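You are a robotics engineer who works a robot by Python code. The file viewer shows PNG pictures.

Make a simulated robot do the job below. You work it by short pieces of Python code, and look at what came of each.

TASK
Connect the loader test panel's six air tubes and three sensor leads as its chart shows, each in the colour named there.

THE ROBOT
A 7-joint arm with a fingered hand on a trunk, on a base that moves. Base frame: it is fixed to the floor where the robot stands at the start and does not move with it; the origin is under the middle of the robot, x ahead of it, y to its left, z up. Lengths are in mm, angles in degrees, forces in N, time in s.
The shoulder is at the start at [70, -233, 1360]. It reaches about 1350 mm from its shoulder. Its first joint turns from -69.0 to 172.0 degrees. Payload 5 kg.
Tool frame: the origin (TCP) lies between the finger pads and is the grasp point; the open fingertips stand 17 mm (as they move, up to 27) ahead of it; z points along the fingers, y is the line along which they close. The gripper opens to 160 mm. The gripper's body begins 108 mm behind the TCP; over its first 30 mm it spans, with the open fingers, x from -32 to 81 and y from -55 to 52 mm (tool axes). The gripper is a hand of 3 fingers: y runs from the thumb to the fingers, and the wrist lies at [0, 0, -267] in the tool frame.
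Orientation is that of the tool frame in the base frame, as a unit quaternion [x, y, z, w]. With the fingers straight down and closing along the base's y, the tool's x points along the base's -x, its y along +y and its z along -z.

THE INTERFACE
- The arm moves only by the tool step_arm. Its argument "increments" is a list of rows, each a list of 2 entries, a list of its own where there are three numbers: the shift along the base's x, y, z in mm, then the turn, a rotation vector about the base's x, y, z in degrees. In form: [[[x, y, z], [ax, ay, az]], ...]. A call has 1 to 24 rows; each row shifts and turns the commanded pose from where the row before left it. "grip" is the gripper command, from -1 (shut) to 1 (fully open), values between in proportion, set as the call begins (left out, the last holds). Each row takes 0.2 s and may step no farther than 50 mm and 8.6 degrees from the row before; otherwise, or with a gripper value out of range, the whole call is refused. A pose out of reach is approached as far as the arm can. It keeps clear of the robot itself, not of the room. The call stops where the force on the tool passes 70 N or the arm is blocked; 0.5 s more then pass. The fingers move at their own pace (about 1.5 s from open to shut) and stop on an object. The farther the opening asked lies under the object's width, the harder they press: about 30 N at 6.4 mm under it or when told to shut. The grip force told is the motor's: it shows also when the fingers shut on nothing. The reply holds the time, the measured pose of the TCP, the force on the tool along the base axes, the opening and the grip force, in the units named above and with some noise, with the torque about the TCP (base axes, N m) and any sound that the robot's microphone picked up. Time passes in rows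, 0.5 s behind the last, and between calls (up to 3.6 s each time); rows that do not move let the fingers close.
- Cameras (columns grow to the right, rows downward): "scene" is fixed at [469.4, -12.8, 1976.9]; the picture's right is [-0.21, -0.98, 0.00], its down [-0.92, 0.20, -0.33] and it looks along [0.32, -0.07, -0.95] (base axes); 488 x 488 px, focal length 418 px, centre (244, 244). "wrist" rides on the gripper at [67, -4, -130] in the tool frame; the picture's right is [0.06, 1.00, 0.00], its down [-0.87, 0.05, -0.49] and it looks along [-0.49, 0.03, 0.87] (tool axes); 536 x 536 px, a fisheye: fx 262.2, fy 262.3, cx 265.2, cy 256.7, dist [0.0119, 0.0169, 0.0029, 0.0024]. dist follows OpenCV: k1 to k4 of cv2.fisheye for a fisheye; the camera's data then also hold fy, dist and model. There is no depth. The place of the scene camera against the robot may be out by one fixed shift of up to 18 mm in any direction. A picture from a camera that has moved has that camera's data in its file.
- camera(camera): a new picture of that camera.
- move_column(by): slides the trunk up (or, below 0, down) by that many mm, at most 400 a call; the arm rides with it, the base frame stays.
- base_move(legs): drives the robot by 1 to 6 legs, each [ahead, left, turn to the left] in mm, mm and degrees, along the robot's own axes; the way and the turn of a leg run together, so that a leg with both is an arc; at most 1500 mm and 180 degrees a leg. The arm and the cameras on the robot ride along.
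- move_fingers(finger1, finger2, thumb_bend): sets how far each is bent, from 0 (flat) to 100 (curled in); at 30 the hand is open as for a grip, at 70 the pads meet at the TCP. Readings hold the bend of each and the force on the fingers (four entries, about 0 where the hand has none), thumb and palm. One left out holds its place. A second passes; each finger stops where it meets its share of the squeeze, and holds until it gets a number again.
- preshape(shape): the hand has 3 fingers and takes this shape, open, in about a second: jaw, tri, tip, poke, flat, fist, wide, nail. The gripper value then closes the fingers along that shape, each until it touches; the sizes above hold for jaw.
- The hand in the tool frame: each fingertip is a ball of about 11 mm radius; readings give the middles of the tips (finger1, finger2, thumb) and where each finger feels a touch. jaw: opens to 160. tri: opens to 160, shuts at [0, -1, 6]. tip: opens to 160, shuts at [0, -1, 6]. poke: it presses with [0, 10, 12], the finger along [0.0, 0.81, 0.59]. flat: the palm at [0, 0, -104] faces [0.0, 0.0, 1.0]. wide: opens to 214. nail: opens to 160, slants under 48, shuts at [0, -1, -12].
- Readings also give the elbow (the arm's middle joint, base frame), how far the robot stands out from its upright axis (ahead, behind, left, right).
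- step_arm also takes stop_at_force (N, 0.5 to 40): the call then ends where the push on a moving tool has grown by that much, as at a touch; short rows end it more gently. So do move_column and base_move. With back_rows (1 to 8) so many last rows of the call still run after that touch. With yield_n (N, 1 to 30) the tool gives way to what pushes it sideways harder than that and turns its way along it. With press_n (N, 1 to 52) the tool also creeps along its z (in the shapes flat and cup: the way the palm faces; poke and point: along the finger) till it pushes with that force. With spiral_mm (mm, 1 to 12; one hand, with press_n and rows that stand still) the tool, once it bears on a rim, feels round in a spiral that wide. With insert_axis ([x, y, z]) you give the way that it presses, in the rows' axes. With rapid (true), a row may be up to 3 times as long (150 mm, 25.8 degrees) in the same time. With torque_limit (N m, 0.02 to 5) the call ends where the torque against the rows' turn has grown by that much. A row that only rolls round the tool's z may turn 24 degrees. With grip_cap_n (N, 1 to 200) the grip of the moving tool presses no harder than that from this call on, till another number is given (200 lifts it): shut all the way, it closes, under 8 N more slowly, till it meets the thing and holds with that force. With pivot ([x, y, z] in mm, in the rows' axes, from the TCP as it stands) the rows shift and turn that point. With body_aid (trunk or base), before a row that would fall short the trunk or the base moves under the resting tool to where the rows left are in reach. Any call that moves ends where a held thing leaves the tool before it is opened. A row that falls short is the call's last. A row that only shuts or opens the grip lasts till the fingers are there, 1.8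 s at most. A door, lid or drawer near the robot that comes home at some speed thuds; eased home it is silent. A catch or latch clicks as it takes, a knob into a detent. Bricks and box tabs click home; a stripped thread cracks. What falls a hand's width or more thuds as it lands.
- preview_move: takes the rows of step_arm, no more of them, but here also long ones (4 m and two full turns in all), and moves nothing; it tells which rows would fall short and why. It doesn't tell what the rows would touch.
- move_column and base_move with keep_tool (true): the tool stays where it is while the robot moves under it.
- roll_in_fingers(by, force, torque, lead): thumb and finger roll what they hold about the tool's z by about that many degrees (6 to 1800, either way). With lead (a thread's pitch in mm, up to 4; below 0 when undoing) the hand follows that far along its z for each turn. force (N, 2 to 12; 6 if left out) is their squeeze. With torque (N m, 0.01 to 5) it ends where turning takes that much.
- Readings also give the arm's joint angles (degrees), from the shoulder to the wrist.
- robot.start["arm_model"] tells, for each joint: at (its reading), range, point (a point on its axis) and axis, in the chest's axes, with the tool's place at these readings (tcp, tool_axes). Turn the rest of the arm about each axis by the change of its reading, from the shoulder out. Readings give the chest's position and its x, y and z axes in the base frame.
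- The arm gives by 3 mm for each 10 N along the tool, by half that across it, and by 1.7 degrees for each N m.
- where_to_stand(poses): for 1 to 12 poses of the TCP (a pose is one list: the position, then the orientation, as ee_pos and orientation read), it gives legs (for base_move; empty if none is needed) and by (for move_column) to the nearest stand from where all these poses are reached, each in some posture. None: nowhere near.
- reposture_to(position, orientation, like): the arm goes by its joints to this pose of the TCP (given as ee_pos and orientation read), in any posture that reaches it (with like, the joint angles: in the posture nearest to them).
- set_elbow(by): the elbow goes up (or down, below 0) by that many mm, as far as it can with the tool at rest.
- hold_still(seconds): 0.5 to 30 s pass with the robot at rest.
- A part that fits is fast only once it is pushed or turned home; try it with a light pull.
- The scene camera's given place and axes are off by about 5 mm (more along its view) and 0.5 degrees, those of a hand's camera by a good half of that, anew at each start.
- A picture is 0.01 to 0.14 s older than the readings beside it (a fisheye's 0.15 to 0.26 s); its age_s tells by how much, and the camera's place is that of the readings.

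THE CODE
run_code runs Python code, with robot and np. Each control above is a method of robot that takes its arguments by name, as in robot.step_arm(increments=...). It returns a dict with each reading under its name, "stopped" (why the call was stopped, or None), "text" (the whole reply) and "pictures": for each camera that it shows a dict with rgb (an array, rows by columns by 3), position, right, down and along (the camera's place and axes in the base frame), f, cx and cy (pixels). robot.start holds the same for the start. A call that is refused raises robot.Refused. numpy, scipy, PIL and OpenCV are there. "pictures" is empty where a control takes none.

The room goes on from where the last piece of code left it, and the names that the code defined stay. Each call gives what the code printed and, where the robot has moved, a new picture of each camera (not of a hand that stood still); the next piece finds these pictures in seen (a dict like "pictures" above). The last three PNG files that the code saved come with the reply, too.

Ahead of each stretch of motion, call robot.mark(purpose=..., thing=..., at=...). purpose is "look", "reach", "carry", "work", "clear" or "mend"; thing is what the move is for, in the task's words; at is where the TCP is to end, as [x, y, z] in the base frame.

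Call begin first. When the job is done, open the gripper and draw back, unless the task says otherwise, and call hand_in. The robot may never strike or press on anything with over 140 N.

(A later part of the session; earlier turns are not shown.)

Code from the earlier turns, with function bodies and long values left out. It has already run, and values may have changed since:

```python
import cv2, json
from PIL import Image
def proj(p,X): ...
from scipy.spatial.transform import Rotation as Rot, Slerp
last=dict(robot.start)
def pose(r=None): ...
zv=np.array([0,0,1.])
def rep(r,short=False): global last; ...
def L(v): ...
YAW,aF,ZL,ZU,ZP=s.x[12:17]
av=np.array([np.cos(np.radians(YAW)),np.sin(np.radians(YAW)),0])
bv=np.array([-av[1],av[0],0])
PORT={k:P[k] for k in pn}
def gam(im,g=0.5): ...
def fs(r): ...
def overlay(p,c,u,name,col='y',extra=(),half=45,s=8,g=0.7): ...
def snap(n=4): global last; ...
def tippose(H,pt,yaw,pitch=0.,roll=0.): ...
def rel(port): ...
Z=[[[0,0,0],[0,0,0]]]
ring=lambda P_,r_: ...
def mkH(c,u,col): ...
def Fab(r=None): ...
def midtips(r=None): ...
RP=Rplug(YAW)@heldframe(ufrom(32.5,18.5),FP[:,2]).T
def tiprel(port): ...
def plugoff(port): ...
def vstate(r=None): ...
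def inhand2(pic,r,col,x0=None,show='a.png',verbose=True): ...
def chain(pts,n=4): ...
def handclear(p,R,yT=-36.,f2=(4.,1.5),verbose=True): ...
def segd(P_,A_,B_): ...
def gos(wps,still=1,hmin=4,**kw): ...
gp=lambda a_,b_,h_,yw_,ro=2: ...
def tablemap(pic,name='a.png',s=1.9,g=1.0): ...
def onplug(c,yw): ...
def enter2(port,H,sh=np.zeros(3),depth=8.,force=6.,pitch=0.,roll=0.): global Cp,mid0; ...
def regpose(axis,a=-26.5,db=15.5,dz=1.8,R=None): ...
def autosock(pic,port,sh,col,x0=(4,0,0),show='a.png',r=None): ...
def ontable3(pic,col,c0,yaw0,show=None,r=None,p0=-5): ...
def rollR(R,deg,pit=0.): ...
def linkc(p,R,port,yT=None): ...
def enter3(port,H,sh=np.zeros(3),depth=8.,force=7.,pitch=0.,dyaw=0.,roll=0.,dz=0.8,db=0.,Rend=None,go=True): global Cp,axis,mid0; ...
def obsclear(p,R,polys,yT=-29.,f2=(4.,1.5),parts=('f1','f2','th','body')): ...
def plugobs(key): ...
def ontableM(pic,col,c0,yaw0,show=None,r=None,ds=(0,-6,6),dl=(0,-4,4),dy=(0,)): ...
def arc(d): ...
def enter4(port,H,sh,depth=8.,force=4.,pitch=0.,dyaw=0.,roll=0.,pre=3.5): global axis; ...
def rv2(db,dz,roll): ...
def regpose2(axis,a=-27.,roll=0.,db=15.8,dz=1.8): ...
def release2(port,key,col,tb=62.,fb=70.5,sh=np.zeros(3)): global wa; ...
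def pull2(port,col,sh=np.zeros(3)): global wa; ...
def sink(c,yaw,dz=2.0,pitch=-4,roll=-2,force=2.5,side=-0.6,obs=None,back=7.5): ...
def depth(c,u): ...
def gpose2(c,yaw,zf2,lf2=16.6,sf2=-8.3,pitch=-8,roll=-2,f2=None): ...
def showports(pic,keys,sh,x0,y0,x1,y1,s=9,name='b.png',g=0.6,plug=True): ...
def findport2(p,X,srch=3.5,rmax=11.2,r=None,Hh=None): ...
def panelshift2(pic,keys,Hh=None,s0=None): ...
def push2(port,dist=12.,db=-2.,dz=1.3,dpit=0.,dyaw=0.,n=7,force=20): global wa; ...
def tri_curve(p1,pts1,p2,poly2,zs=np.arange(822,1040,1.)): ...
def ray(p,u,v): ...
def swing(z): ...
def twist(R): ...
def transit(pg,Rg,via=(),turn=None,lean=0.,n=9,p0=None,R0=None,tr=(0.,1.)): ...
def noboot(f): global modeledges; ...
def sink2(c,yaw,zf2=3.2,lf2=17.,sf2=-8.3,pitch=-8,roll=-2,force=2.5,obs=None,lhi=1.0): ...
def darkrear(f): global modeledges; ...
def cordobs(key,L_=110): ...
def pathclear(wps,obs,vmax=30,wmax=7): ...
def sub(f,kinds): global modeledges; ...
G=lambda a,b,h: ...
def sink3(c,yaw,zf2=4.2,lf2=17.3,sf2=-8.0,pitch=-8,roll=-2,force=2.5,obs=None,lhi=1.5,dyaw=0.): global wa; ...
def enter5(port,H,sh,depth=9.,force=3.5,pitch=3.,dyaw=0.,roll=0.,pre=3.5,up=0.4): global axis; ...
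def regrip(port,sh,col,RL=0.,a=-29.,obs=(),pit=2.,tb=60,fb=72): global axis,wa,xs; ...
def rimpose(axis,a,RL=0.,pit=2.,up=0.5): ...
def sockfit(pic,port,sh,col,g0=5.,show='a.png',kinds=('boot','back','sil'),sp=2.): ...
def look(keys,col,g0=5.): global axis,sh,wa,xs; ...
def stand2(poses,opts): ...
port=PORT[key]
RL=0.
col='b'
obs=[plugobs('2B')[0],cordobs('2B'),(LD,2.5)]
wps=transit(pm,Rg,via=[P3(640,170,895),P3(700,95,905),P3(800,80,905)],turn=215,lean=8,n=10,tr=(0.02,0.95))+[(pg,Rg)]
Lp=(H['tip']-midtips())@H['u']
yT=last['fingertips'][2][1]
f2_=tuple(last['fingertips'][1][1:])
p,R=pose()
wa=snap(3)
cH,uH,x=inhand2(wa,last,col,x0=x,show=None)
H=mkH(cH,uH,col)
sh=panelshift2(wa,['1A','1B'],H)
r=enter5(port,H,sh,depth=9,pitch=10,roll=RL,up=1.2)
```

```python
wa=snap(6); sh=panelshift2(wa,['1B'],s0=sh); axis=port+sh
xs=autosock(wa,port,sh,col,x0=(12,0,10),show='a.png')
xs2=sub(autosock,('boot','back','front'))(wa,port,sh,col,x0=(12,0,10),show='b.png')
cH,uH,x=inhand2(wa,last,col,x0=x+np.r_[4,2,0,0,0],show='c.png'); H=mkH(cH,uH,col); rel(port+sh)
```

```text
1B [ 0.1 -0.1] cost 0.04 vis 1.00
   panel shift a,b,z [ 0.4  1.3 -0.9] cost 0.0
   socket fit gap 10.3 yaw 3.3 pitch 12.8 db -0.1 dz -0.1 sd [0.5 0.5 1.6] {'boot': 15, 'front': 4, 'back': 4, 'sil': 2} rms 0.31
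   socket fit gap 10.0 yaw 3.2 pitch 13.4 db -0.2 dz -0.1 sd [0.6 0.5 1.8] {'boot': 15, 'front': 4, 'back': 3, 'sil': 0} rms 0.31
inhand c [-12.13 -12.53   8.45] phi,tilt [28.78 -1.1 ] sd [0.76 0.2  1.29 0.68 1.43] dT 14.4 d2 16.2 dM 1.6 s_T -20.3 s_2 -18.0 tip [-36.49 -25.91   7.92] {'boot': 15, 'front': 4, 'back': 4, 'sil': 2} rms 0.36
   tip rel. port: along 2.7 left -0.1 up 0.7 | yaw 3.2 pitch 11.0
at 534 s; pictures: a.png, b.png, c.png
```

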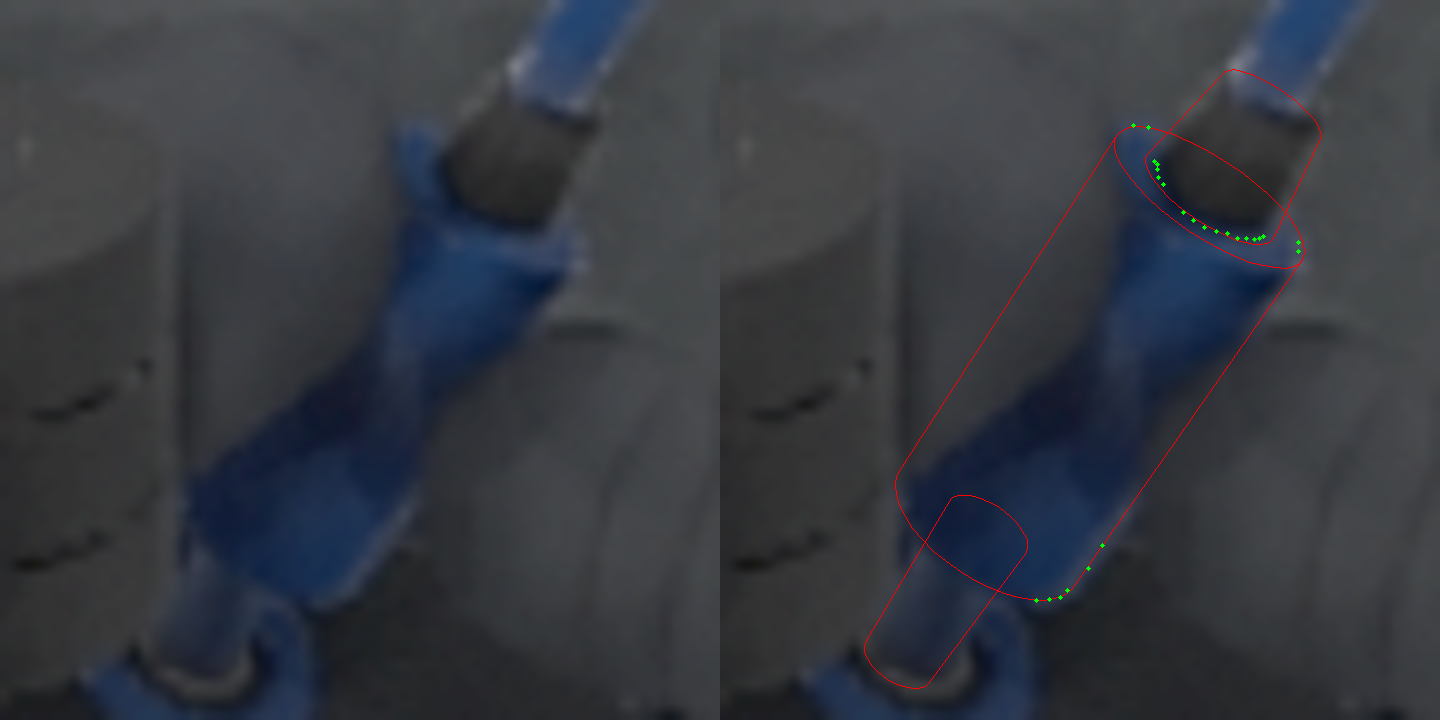

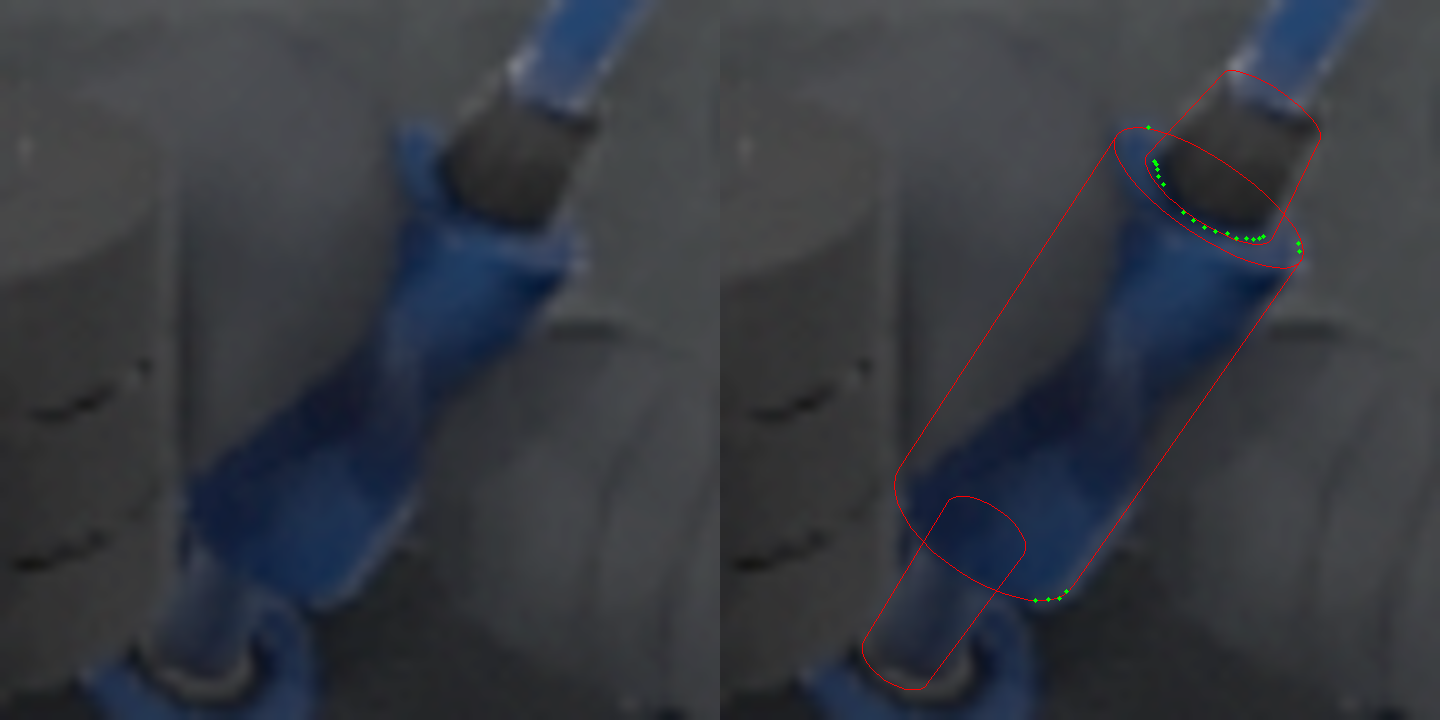

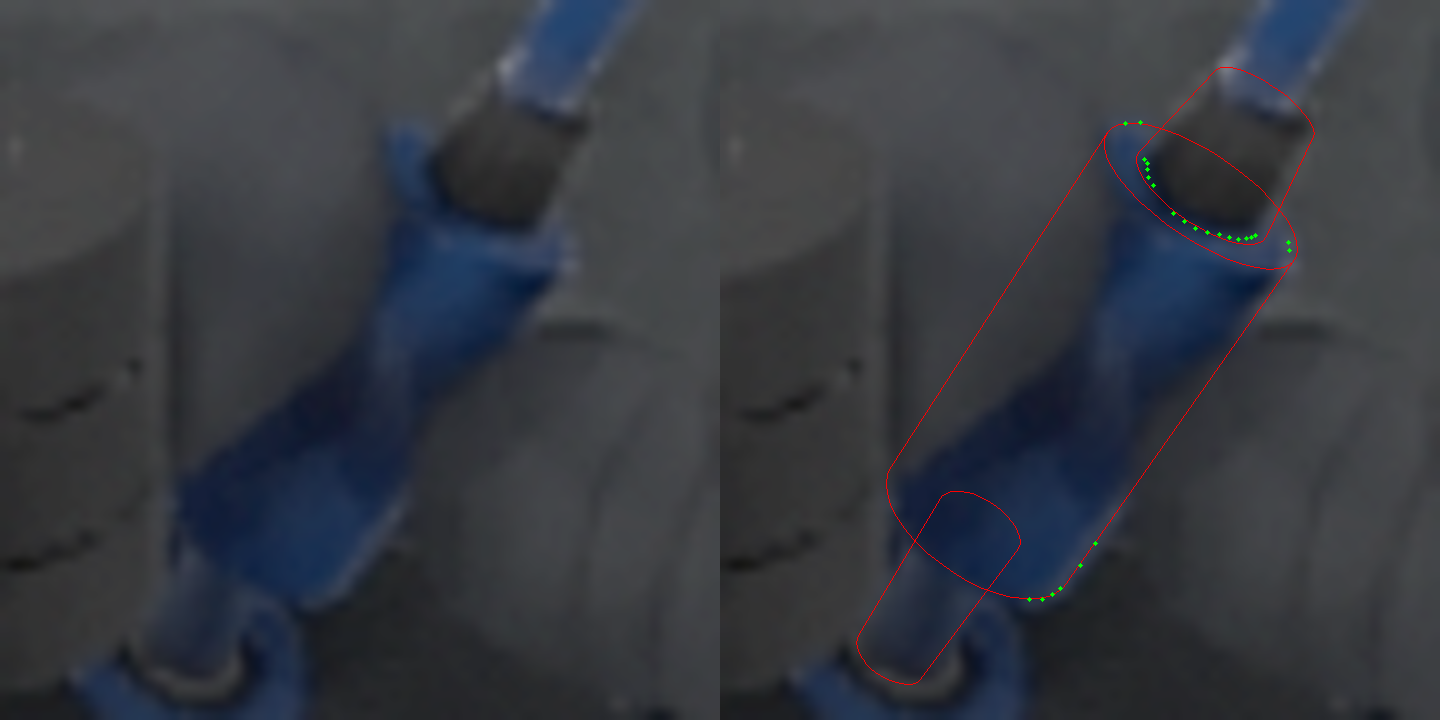

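```python
rows=[[L(av*0.35+bv*0.45+zv*1.6),[0,0,0]]]*4+[[L(av*1.7),[0,0,0]]]*3+Z
p,R=pose(); print(handclear(p+np.sum([r_[0] for r_ in rows],0),R,yT,f2_))
r=rep(robot.step_arm(increments=rows,stop_at_force=3.5)); fs(r); Fab(r); vstate()
wa=snap(5); sh=panelshift2(wa,['1B'],s0=sh); axis=port+sh; tiprel(axis); plugoff(axis)
xs=autosock(wa,port,sh,col,x0=(6,0,2),show='a.png')
```

```text
hand clear {'f1': 47.7, 'f2': 14.2, 'th': -1.0, 'body': 5.9}
-1.0
ee_pos [949.0, -8.9, 879.8] | contact_force [-2.3, 0.8, -0.5] | moment [0.02, 0.02, -0.01] | opening 28.1 | grip_force 4.6 | joint angles [45.6, 16.4, -8.4, 44.7, -22.4, -85.0, -72.7] | elbow [417.6, -111.3, 1189.6]  
     ['touch: [-, [-10.3, -5.4, 9.1], [-2.7, -16.4, 6.1]]', "joints allow a turn about the tool's z of: [360.0, -150.0]"]
   tips [[14.8, 16.5, -9.2], [-14.9, 1.5, -0.3], [-0.5, -20.9, 5.2]] [71.0, 75.0, 65.0] ff [0.1, 5.0, 0.1, 0.0, 4.7, 0.0] dist 27.2
   F mean a,b,z [-2.4  0.5 -0.5] now [-2.4  0.5 -0.5]
   dist 27.2  f2 touch offset [ 4.6 -6.9  9.4] 12.5  thumb offset [-2.2  4.5  0.9]
      1B [ 0.8 -0.3] cost 0.13 vis 0.99
   panel shift a,b,z [ 0.2  1.9 -0.9] cost 0.2
    f2 [-23.6  15.5   5.7] th [-24.1 -11.6   5.7] touch-f2 [-22.6   5.5  -1.7] touch-th [-24.3  -7.    3.8]
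   touch mid rel. axis [-23.4  -0.7   1. ]
   socket fit gap 9.3 yaw 0.2 pitch -0.2 db -0.0 dz 0.0 sd [0.9 0.6 1.9] {'boot': 13, 'front': 0, 'back': 3, 'sil': 1} rms 0.13
at 537 s; pictures: scene, wrist, a.png
```

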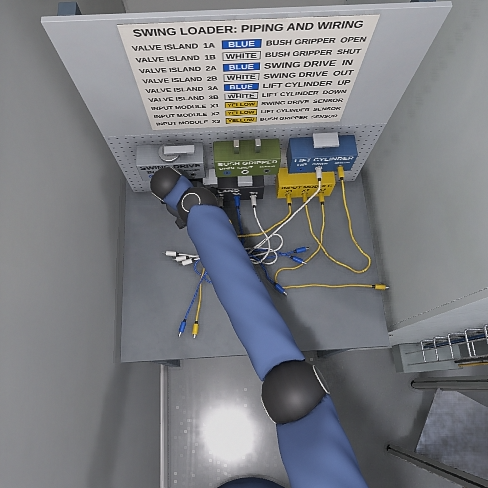

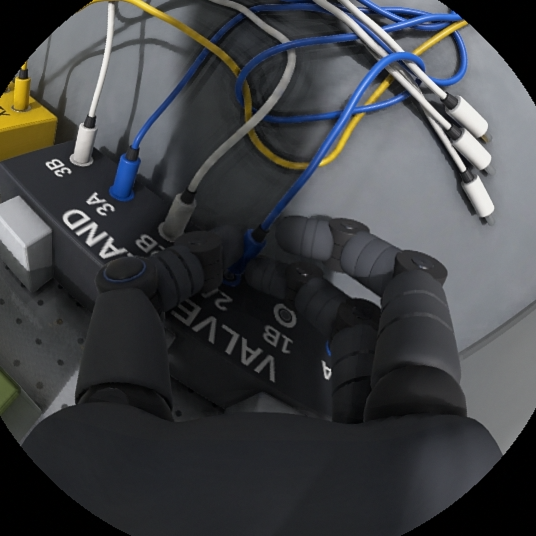

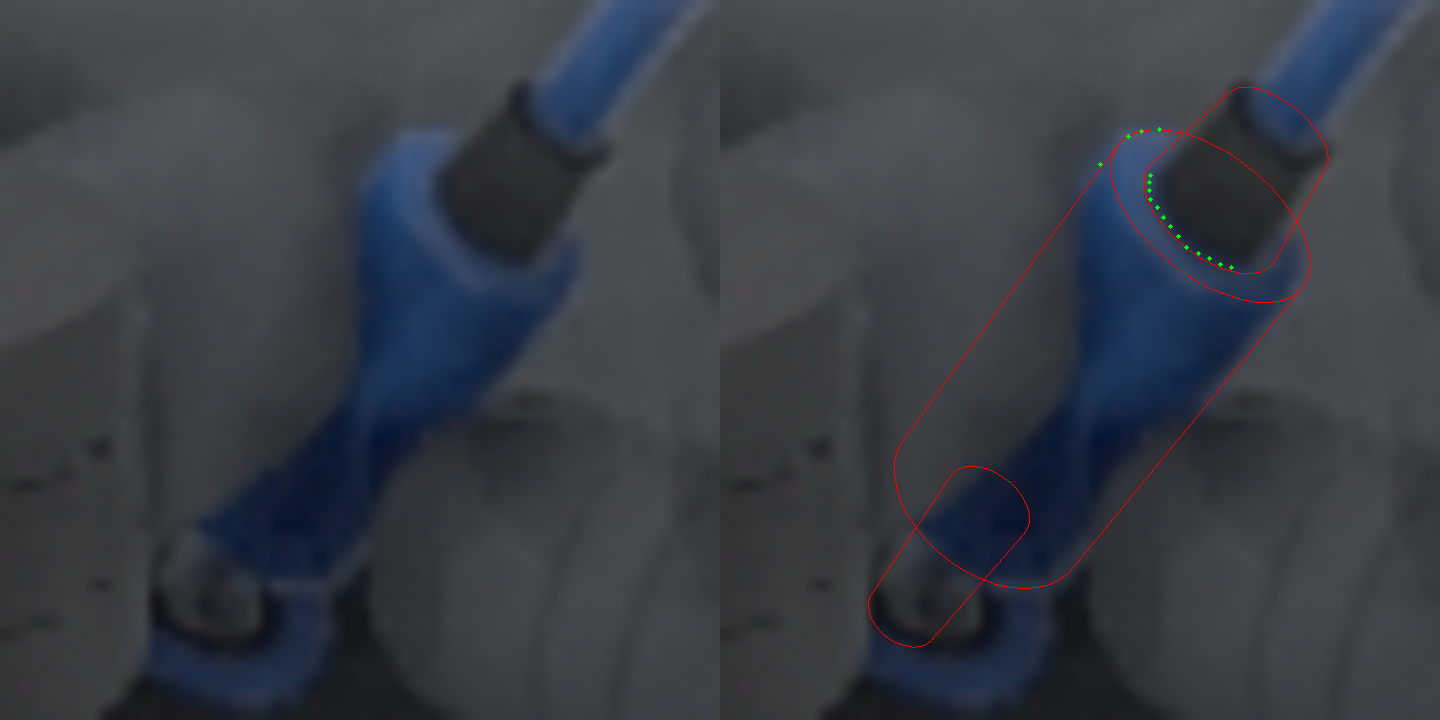

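```python
r=rep(robot.hold_still(seconds=1.5)); fs(r); Fab(r); vstate()
wa=snap(10); sh=panelshift2(wa,['1B'],s0=sh); axis=port+sh; tiprel(axis)
xs=autosock(wa,port,sh,col,x0=(9,0,0),show='a.png')
uv=proj(wa,axis); x0,y0=int(uv[0])-22,int(uv[1])-26
im=gam(wa['rgb'],0.5)[y0:y0+44,x0:x0+44]; im=cv2.resize(im,None,fx=18,fy=18,interpolation=cv2.INTER_CUBIC); im2=im.copy()
T=lambda q:np.round((q-[x0,y0]+.5)*18-.5).astype(np.int32)
for rr in (9.6,6,3): cv2.polylines(im2,[T(proj(wa,ring(axis,rr)))],True,(0,255,0),1)
Image.fromarray(np.hstack([im,im2])).save('b.png')
```

```text
ee_pos [949.3, -8.8, 879.7] | contact_force [-1.5, 0.1, -0.1] | moment [0.04, 0.01, -0.03] | opening 28.2 | grip_force 4.9 | joint angles [45.5, 16.4, -8.4, 44.7, -22.4, -84.9, -72.7] | elbow [417.6, -111.3, 1189.6]  
     ['mean force: [-1.14, 0.02, -0.25]', 'touch: [-, [-9.9, -4.5, 9.1], [-3.7, -16.3, 5.9]]']
   tips [[14.8, 16.5, -9.2], [-14.9, 1.5, -0.3], [-0.5, -20.9, 5.2]] [71.0, 75.0, 65.0] ff [0.1, 5.2, 0.1, 0.1, 4.8, 0.1] dist 27.2
   F mean a,b,z [-1.1 -0.1 -0.2] now [-1.5 -0.1 -0.1]
   dist 27.2  f2 touch offset [ 5.  -6.   9.4] 12.2  thumb offset [-3.2  4.6  0.7]
      1B [ 0.  -0.1] cost 0.16 vis 0.99
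   panel shift a,b,z [ 0.1  1.9 -0.9] cost 0.0
    f2 [-23.4  15.6   5.6] th [-23.9 -11.5   5.7] touch-f2 [-23.1   6.1  -2. ] touch-th [-23.3  -6.2   3.9]
   socket fit gap 9.7 yaw 0.0 pitch 1.0 db -0.1 dz -0.0 sd [0.6 0.6 1.4] {'boot': 17, 'front': 0, 'back': 5, 'sil': 3} rms 0.16
at 543 s; pictures: scene, wrist, a.png, b.png
```

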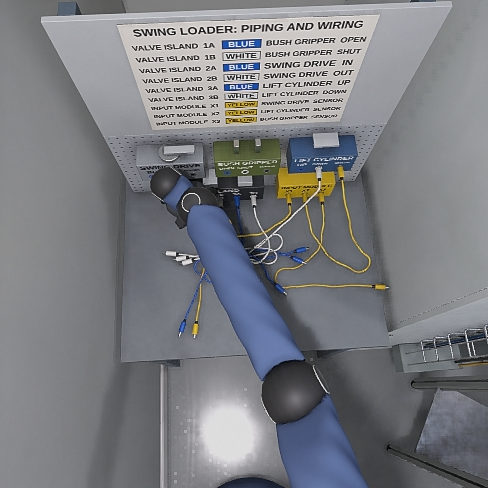

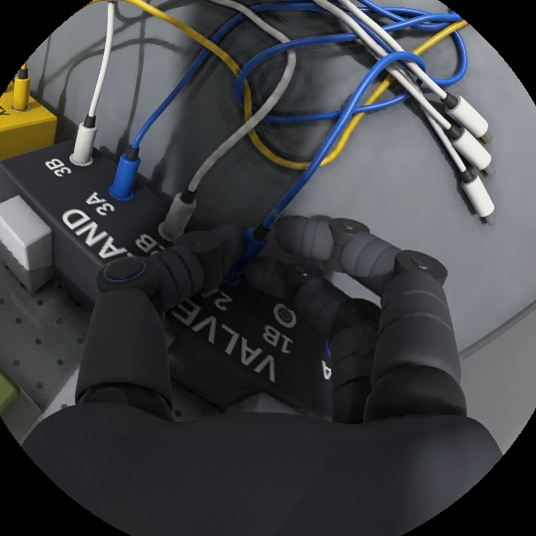

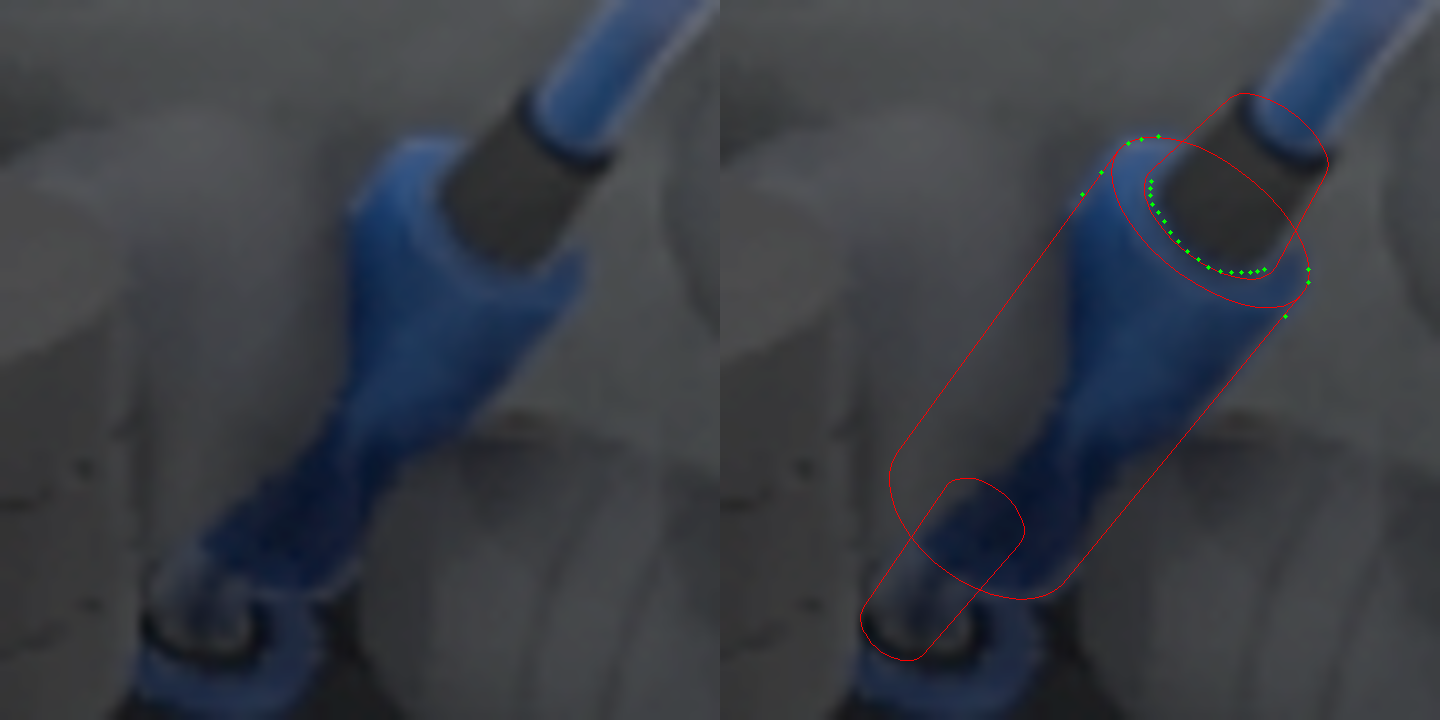

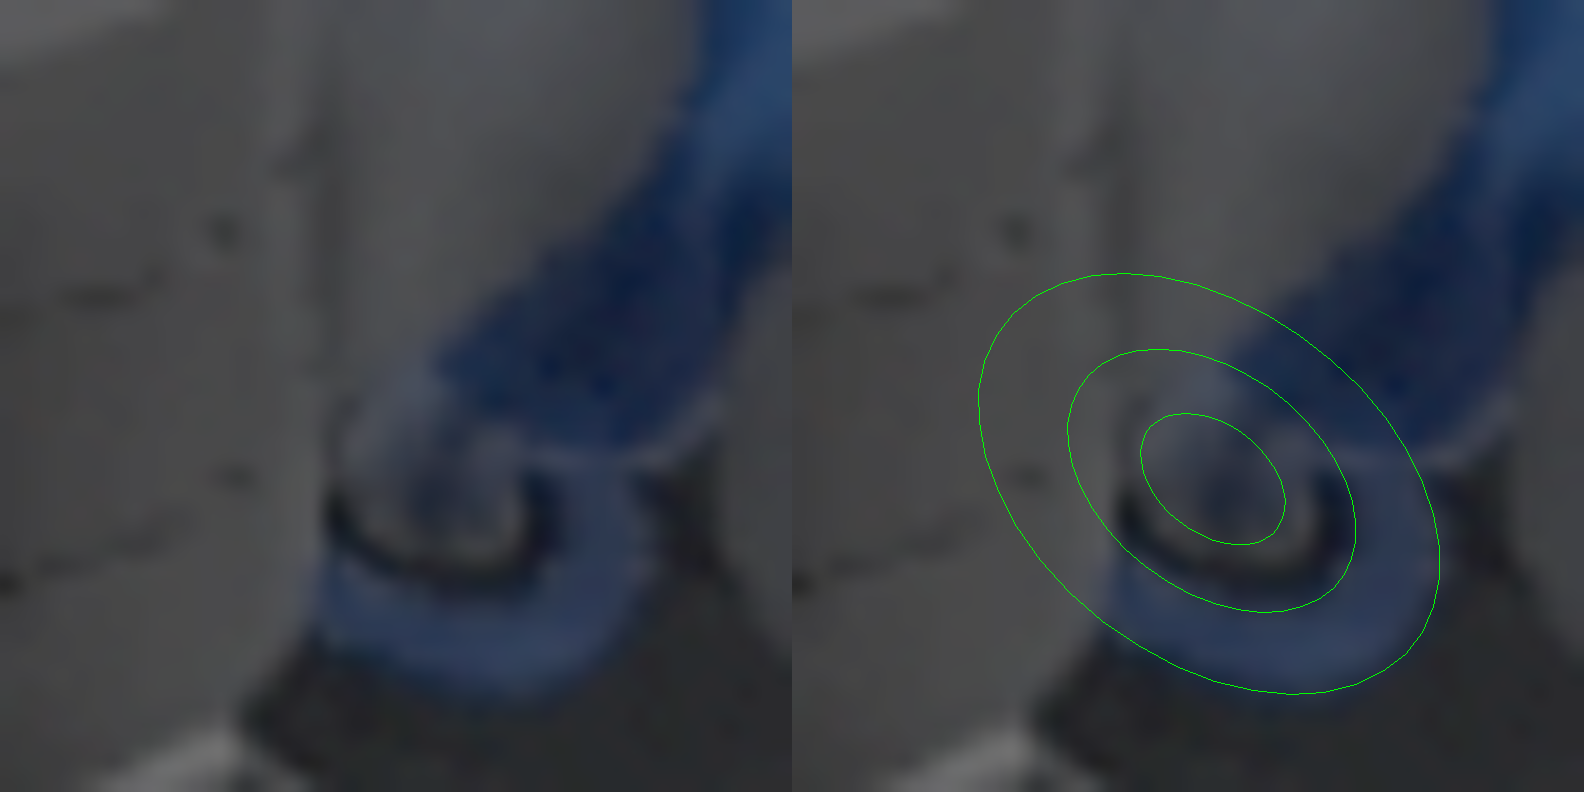

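```python
def feed(offs,force=4.,still=1):
    """offs: list of (a,b,z,pitch) offsets of the pinch from where it is now"""
    p,R=pose(); m=midtips(); pin=p+R@m; rows=[]; pp,Rp=p,R
    for a_,b_,z_,pt in offs:
        R2=rollR(R,0,pt); p2=pin+av*a_+bv*b_+zv*z_-R2@m
        rows.append([L(p2-pp),L(Rot.from_matrix(R2@Rp.T).as_rotvec(degrees=True))]); pp,Rp=p2,R2
    yT=last['fingertips'][2][1]; f2_=tuple(last['fingertips'][1][1:]); handclear(pp,Rp,yT,f2_); print('   link %.1f'%linkc(pp,Rp,port))
    r=rep(robot.step_arm(increments=rows+Z*still,stop_at_force=force)); fs(r); Fab(r); vstate(); return r
r=feed([(0.4,0,-1.6,1.2),(0.8,0,-1.8,2.4),(1.2,1.3,-0.4,3.6),(1.6,0,0.8,4.8),(2.0,-1.3,-0.4,5.5),(2.6,-0.3,-1.0,6),(3.6,0,-0.8,6)])
wa=snap(6); sh=panelshift2(wa,['1B'],s0=sh); axis=port+sh; tiprel(axis); plugoff(axis)
xs=autosock(wa,port,sh,col,x0=(8,0,1),show='a.png')
```

```text
hand clear {'f1': 44.0, 'f2': 8.4, 'th': 1.8, 'body': 16.8}
   link 8.3
ee_pos [950.7, -9.7, 877.0] | contact_force [-2.9, 0.2, -0.2] | moment [0.01, -0.03, 0.01] | opening 28.1 | grip_force 5.1 | joint angles [42.5, 18.0, -12.4, 50.2, -20.3, -82.2, -70.0] | elbow [403.9, -128.9, 1170.6]  
     ['touch: [-, [-9.1, -4.5, 7.9], [-2.9, -14.7, 6.2]]', "joints allow a turn about the tool's z of: [360.0, -210.0]"]
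   tips [[14.8, 16.5, -9.2], [-14.9, 1.5, -0.3], [-0.5, -20.9, 5.2]] [71.0, 75.0, 65.0] ff [0.0, 5.3, 0.0, 0.1, 4.3, 0.0] dist 27.2
   F mean a,b,z [-2.9 -0.2 -0.2] now [-2.9 -0.2 -0.2]
   dist 27.2  f2 touch offset [ 5.8 -6.   8.2] 11.7  thumb offset [-2.4  6.2  1. ]
      1B [-0.3 -0.2] cost 0.14 vis 0.82
   panel shift a,b,z [ 0.1  1.6 -1.1] cost 0.0
    f2 [-20.9  15.4   5.2] th [-21.5 -11.8   5.3] touch-f2 [-20.8   5.7  -1.4] touch-th [-22.   -5.6   2.7]
   touch mid rel. axis [-21.4   0.1   0.6]
   socket fit gap 9.2 yaw 0.6 pitch 1.0 db 0.0 dz -0.0 sd [1.  0.5 1.7] {'boot': 15, 'front': 0, 'back': 3, 'sil': 3} rms 0.14
at 548 s; pictures: scene, wrist, a.png
```

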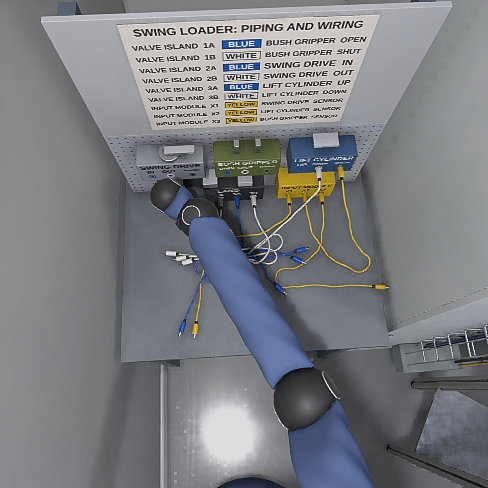

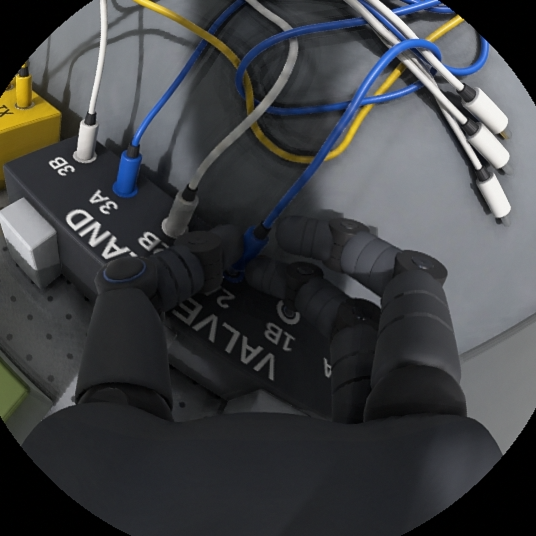

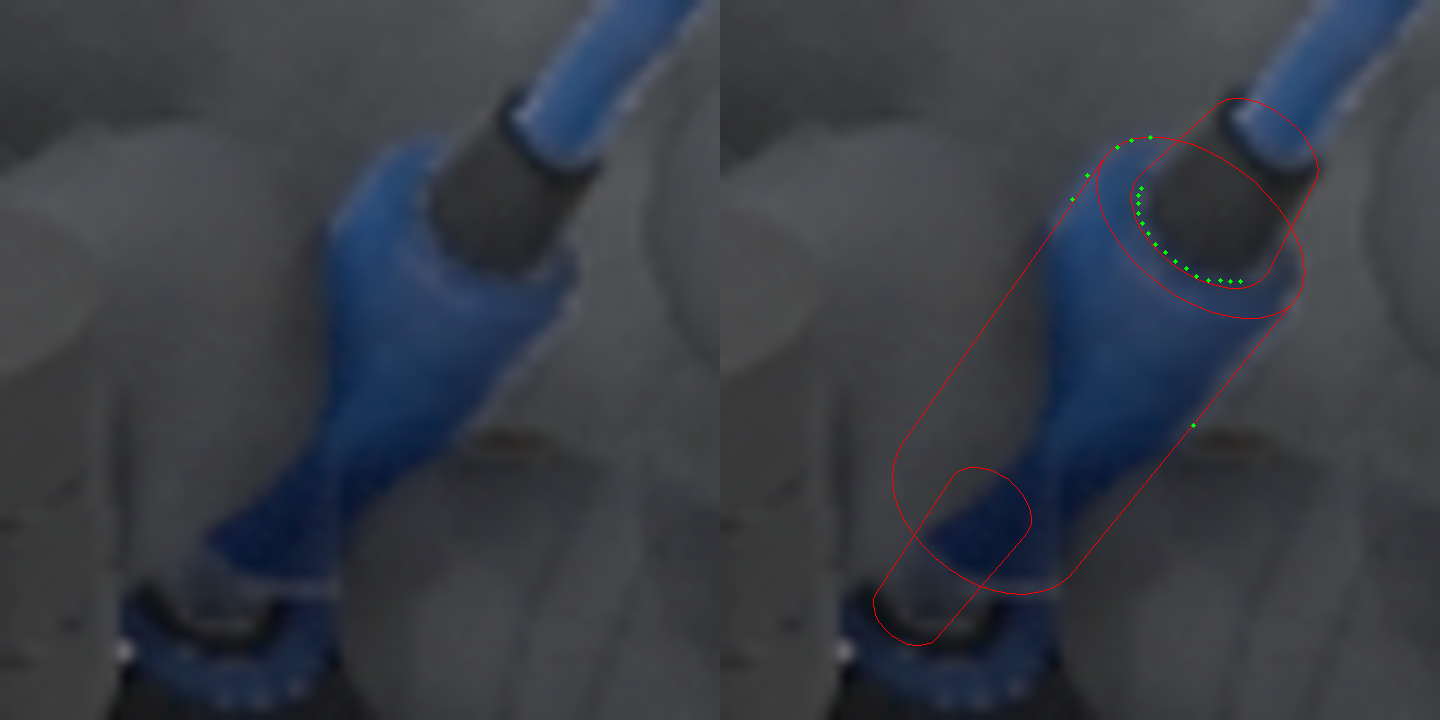

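```python
r=feed([(-0.7,0,0,0),(-1.4,0,0,0),(-2.0,0,0,0)],still=3)
wa=snap(6); sh=panelshift2(wa,['1B'],s0=sh); axis=port+sh; tiprel(axis); plugoff(axis)
xs=autosock(wa,port,sh,col,x0=(9,0,1),show='a.png')
```

```text
hand clear {'f1': 47.2, 'f2': 11.5, 'th': 4.9, 'body': 19.7}
   link 11.5
ee_pos [950.4, -9.9, 876.7] | contact_force [-0.2, -0.2, -0.4] | moment [0.0, 0.0, -0.01] | opening 28.2 | grip_force 5.7 | joint angles [42.4, 18.0, -12.4, 50.4, -20.3, -82.3, -70.0] | elbow [403.7, -131.3, 1170.4]  
     ['mean force: [-0.42, 0.23, -0.12]', 'touch: [-, [-9.6, -4.5, 7.9], [-2.8, -14.5, 6.2]]', "joints allow a turn about the tool's z of: [360.0, -210.0]"]
   tips [[14.8, 16.5, -9.2], [-14.9, 1.5, -0.3], [-0.5, -20.9, 5.2]] [71.0, 75.0, 65.0] ff [0.1, 5.0, 0.1, 0.1, 4.5, 0.0] dist 27.2
   F mean a,b,z [-0.4  0.2 -0.1] now [-0.2 -0.2 -0.4]
   dist 27.2  f2 touch offset [ 5.3 -6.   8.2] 11.5  thumb offset [-2.3  6.4  1. ]
      1B [-0.1 -0.2] cost 0.16 vis 0.84
   panel shift a,b,z [ 0.1  1.5 -1.1] cost 0.0
    f2 [-21.2  15.3   5. ] th [-21.7 -11.9   5.1] touch-f2 [-20.7   5.9  -1.5] touch-th [-22.4  -5.6   2.4]
   touch mid rel. axis [-21.6   0.2   0.5]
   socket fit gap 8.9 yaw 1.1 pitch 2.0 db -0.0 dz 0.0 sd [0.9 0.6 1.6] {'boot': 17, 'front': 0, 'back': 3, 'sil': 3} rms 0.11
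at 550 s; pictures: scene, wrist, a.png
```

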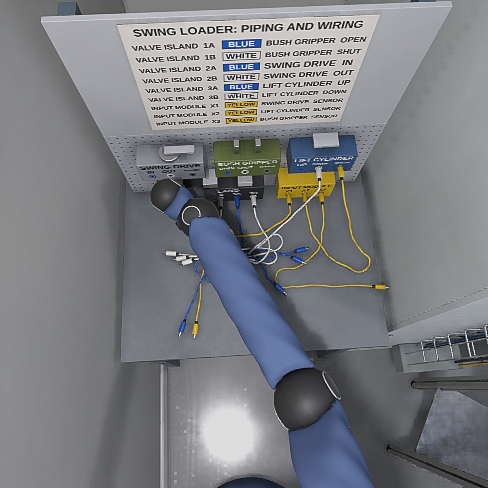

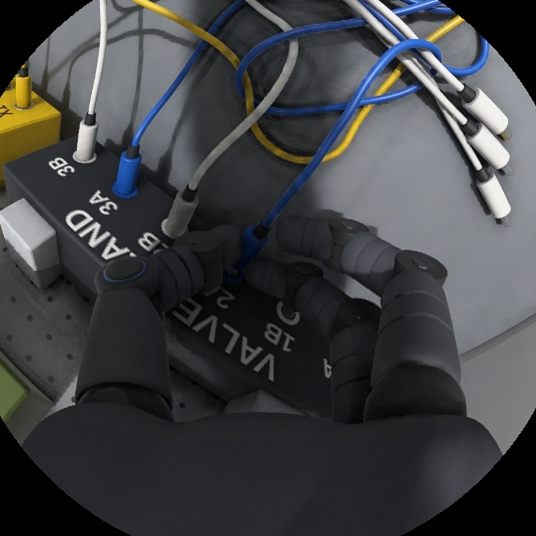

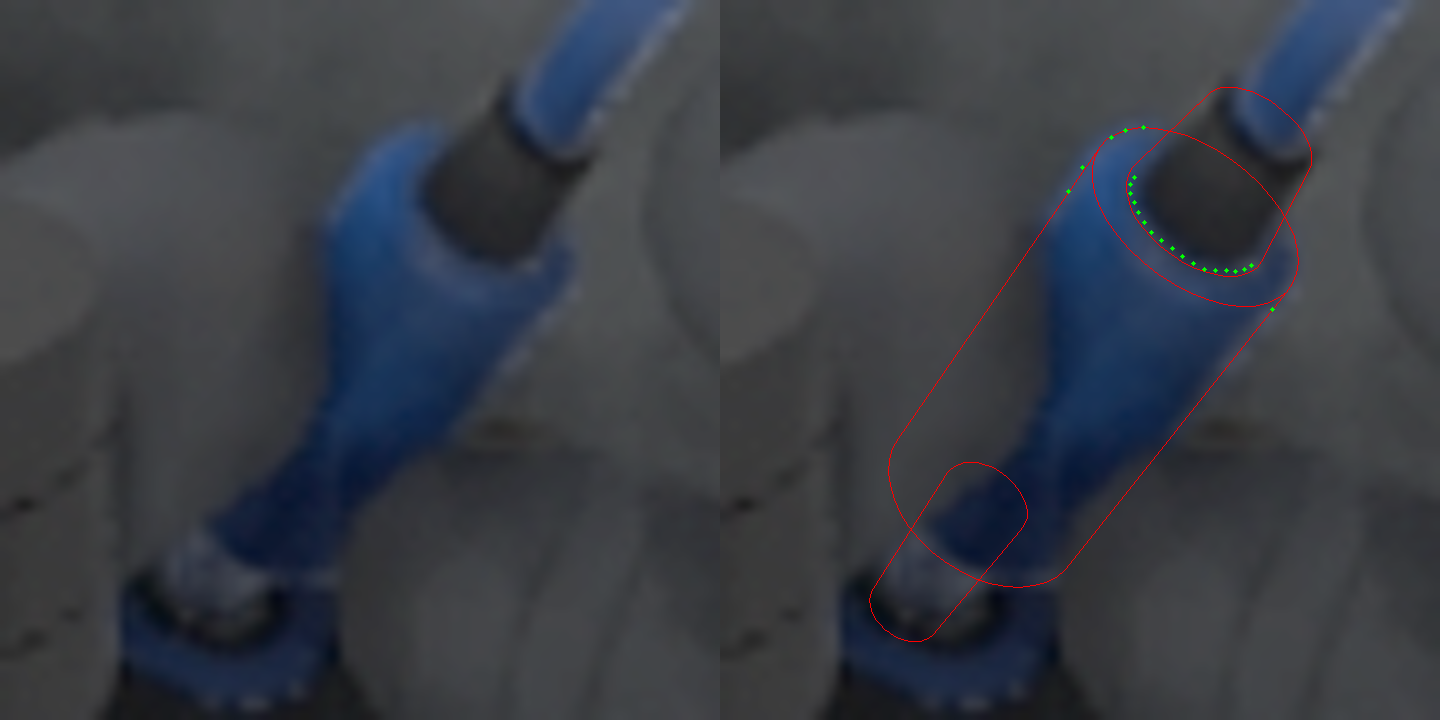

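```python
r=feed([(-0.6,0,0,0),(-1.2,0,0,0),(-1.8,0,0,0)],still=3)
wa=snap(6); sh=panelshift2(wa,['1B'],s0=sh); axis=port+sh; tiprel(axis); plugoff(axis)
xs=autosock(wa,port,sh,col,x0=(9,0,1),show='a.png')
```

```text
hand clear {'f1': 47.3, 'f2': 11.7, 'th': 5.1, 'body': 19.9}
   link 11.6
ee_pos [947.2, -9.3, 876.1] | contact_force [-0.6, -0.2, 0.1] | moment [-0.03, -0.01, 0.01] | opening 28.2 | grip_force 4.7 | joint angles [42.0, 18.0, -12.2, 51.1, -20.4, -82.6, -69.9] | elbow [400.9, -134.4, 1165.3]  
     ['mean force: [-0.34, -0.29, -0.43]', 'touch: [-, [-9.0, -3.4, 7.1], [-2.6, -14.6, 5.5]]', "joints allow a turn about the tool's z of: [360.0, -210.0]"]
   tips [[14.8, 16.5, -9.2], [-14.9, 1.5, -0.3], [-0.5, -20.9, 5.2]] [71.0, 75.0, 65.0] ff [0.1, 5.1, 0.0, 0.0, 4.4, 0.1] dist 27.2
   F mean a,b,z [-0.3 -0.3 -0.4] now [-0.6 -0.3  0.1]
   dist 27.2  f2 touch offset [ 5.9 -4.9  7.4] 10.7  thumb offset [-2.1  6.3  0.3]
      1B [-1.5  1.2] cost 0.17 vis 0.92
   panel shift a,b,z [ 0.8  0.5 -0.8] cost 1.0
    f2 [-23.8  15.1   4.3] th [-24.4 -12.1   4.5] touch-f2 [-24.6   6.4  -1.8] touch-th [-25.4  -5.8   2.4]
   touch mid rel. axis [-25.    0.3   0.3]
   socket fit gap 12.1 yaw 1.3 pitch 1.7 db -0.0 dz 0.0 sd [0.7 0.5 1.3] {'boot': 17, 'front': 0, 'back': 5, 'sil': 3} rms 0.11
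at 551 s; pictures: scene, wrist, a.png
```

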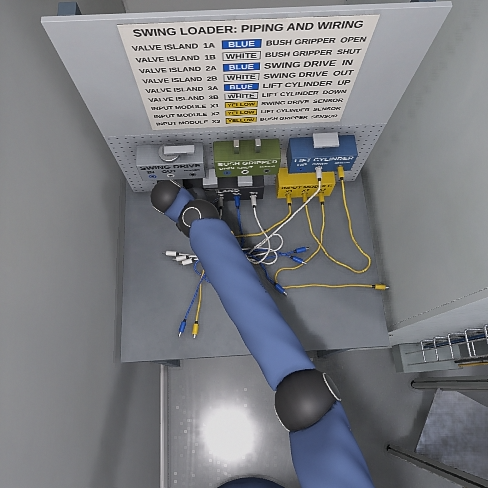

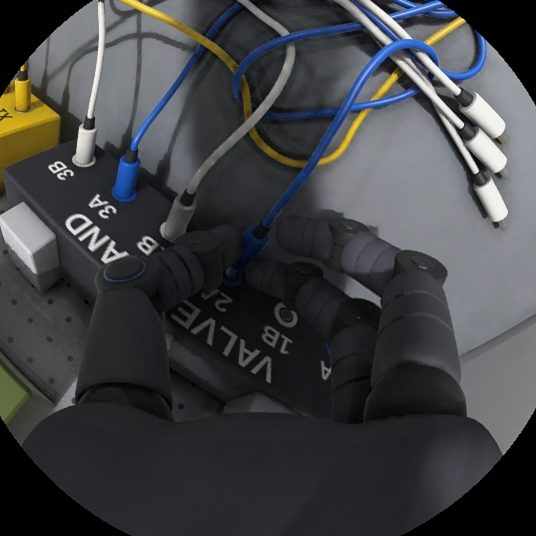

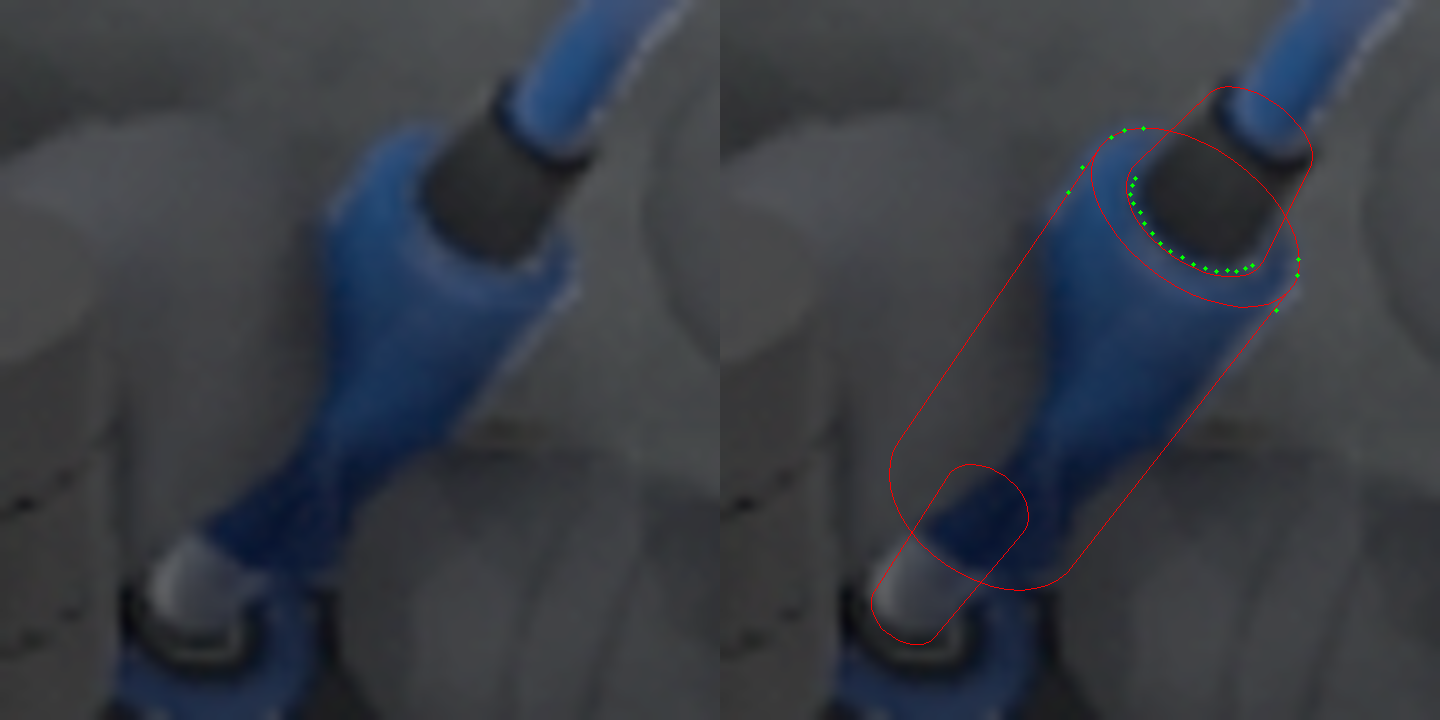

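```python
r=feed([(0.4,0.2,1.5,1),(1.0,0.4,2.8,2),(2.3,0.4,3.0,3),(3.8,0.4,3.1,3),(5.2,0.4,3.1,3),(6.5,0.4,3.1,3)],still=2)
wa=snap(6); sh=panelshift2(wa,['1B'],s0=sh); axis=port+sh; tiprel(axis); plugoff(axis)
xs=autosock(wa,port,sh,col,x0=(7,0,-2),show='a.png')
```

```text
hand clear {'f1': 40.8, 'f2': 4.8, 'th': 1.7, 'body': 20.4}
   link 7.6
ee_pos [953.8, -9.9, 880.1] | contact_force [-2.2, 0.6, -0.7] | moment [0.0, 0.02, 0.0] | opening 28.1 | grip_force 4.2 | joint angles [41.2, 19.0, -14.6, 52.9, -19.0, -80.5, -68.7] | elbow [395.6, -143.1, 1162.1]  
     ['mean force: [-2.38, 0.49, -0.9]', 'touch: [-, [-10.1, -3.9, 11.3], [-1.6, -15.1, 6.2]]', "joints allow a turn about the tool's z of: [360.0, -210.0]"]
   tips [[14.8, 16.5, -9.2], [-15.2, 0.7, -0.3], [-0.5, -20.9, 5.2]] [71.0, 74.0, 65.0] ff [0.0, 4.9, 0.0, 0.0, 4.0, 0.0] dist 26.7
   F mean a,b,z [-2.4  0.1 -0.9] now [-2.3  0.3 -0.7]
   dist 26.7  f2 touch offset [ 5.1 -4.6 11.6] 13.5  thumb offset [-1.1  5.8  1. ]
no ports
    f2 [-17.1  16.2   8.9] th [-18.2 -10.5   8.6] touch-f2 [-15.5   7.4  -1.1] touch-th [-19.5  -5.3   5.8]
   touch mid rel. axis [-17.5   1.    2.4]
   socket fit gap 11.0 yaw -0.0 pitch -6.0 db 0.0 dz 0.0 sd [1.  0.5 1.4] {'boot': 14, 'front': 0, 'back': 3, 'sil': 10} rms 0.13
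at 553 s; pictures: scene, wrist, a.png
```

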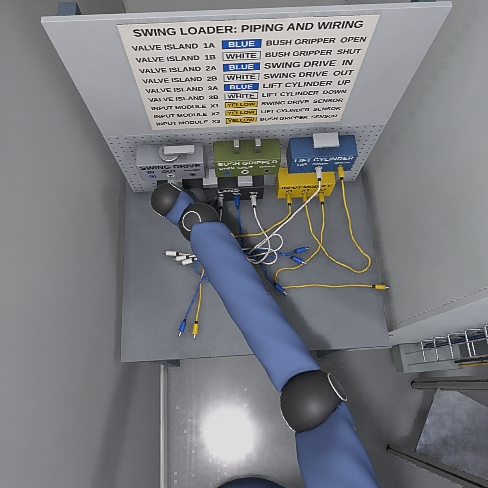

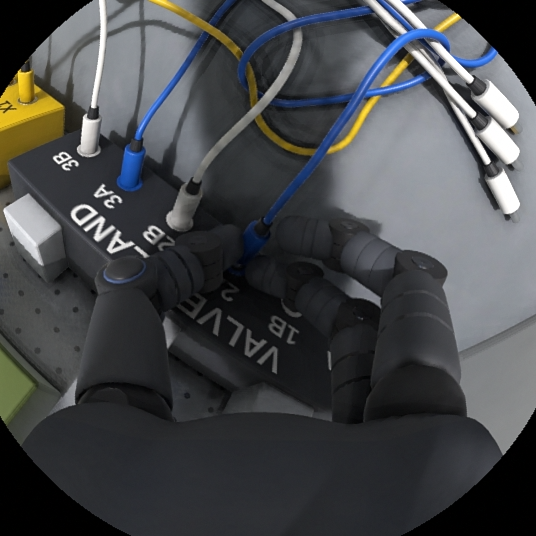

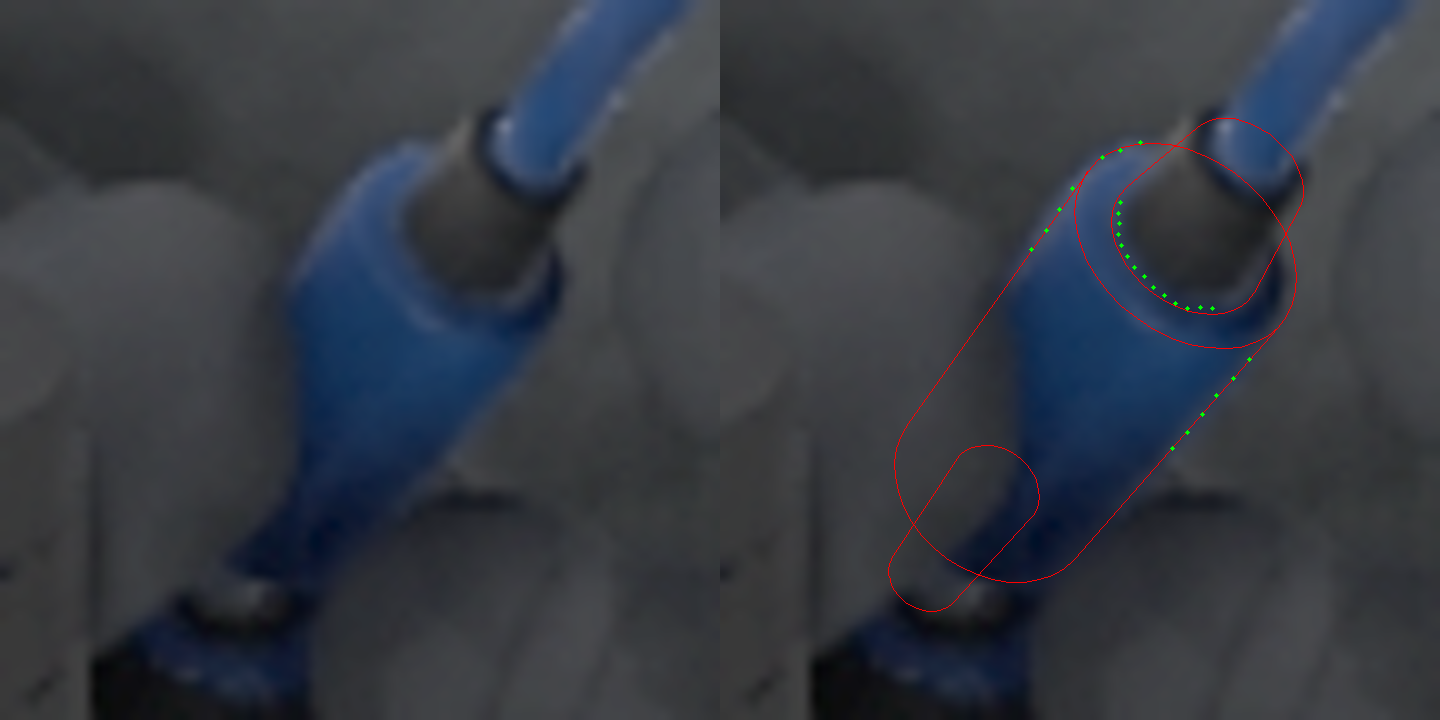

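```python
import linecache,re
wa=snap(16)
uv,d,cst,fr=findport2(wa,port+sh,Hh=dict(c=pose()[1].T@(port+sh-av*24-pose()[0]),u=pose()[1].T@av)); print(d,cst,fr)
uv=proj(wa,axis); x0,y0=int(uv[0])-18,int(uv[1])-26
im=gam(wa['rgb'],0.45)[y0:y0+44,x0:x0+44]; im=cv2.resize(im,None,fx=18,fy=18,interpolation=cv2.INTER_CUBIC); im2=im.copy()
T=lambda q:np.round((q-[x0,y0]+.5)*18-.5).astype(np.int32)
for rr in (9.6,6,3): cv2.polylines(im2,[T(proj(wa,ring(axis,rr)))],True,(0,255,0),1)
Image.fromarray(np.hstack([im,im2])).save('b.png')
Image.fromarray(gam(wa['rgb'],0.6)[130:370,100:360]).resize((1300,1200),Image.BICUBIC).save('c.png')
for k,g in (('2B','w'),('3A','b')):
    port_=PORT[k]; sockfit(wa,port_,sh,g,0.,show=None,kinds=('boot','back','sil'),sp=2)
```

```text
None 9 0.023529411764705882
   sockfit gap 3.5 yaw -1.3 pitch -4.9 db 1.1 dz 0.1 sd [1.8 1.1 2.6] {'boot': 17, 'front': 0, 'back': 2, 'sil': 26} rms 0.43
   sockfit gap -0.6 yaw 1.4 pitch 2.4 db -0.4 dz -0.0 sd [0.6 1.  1.2] {'boot': 17, 'front': 0, 'back': 6, 'sil': 25} rms 0.41
at 553 s; pictures: b.png, c.png
```

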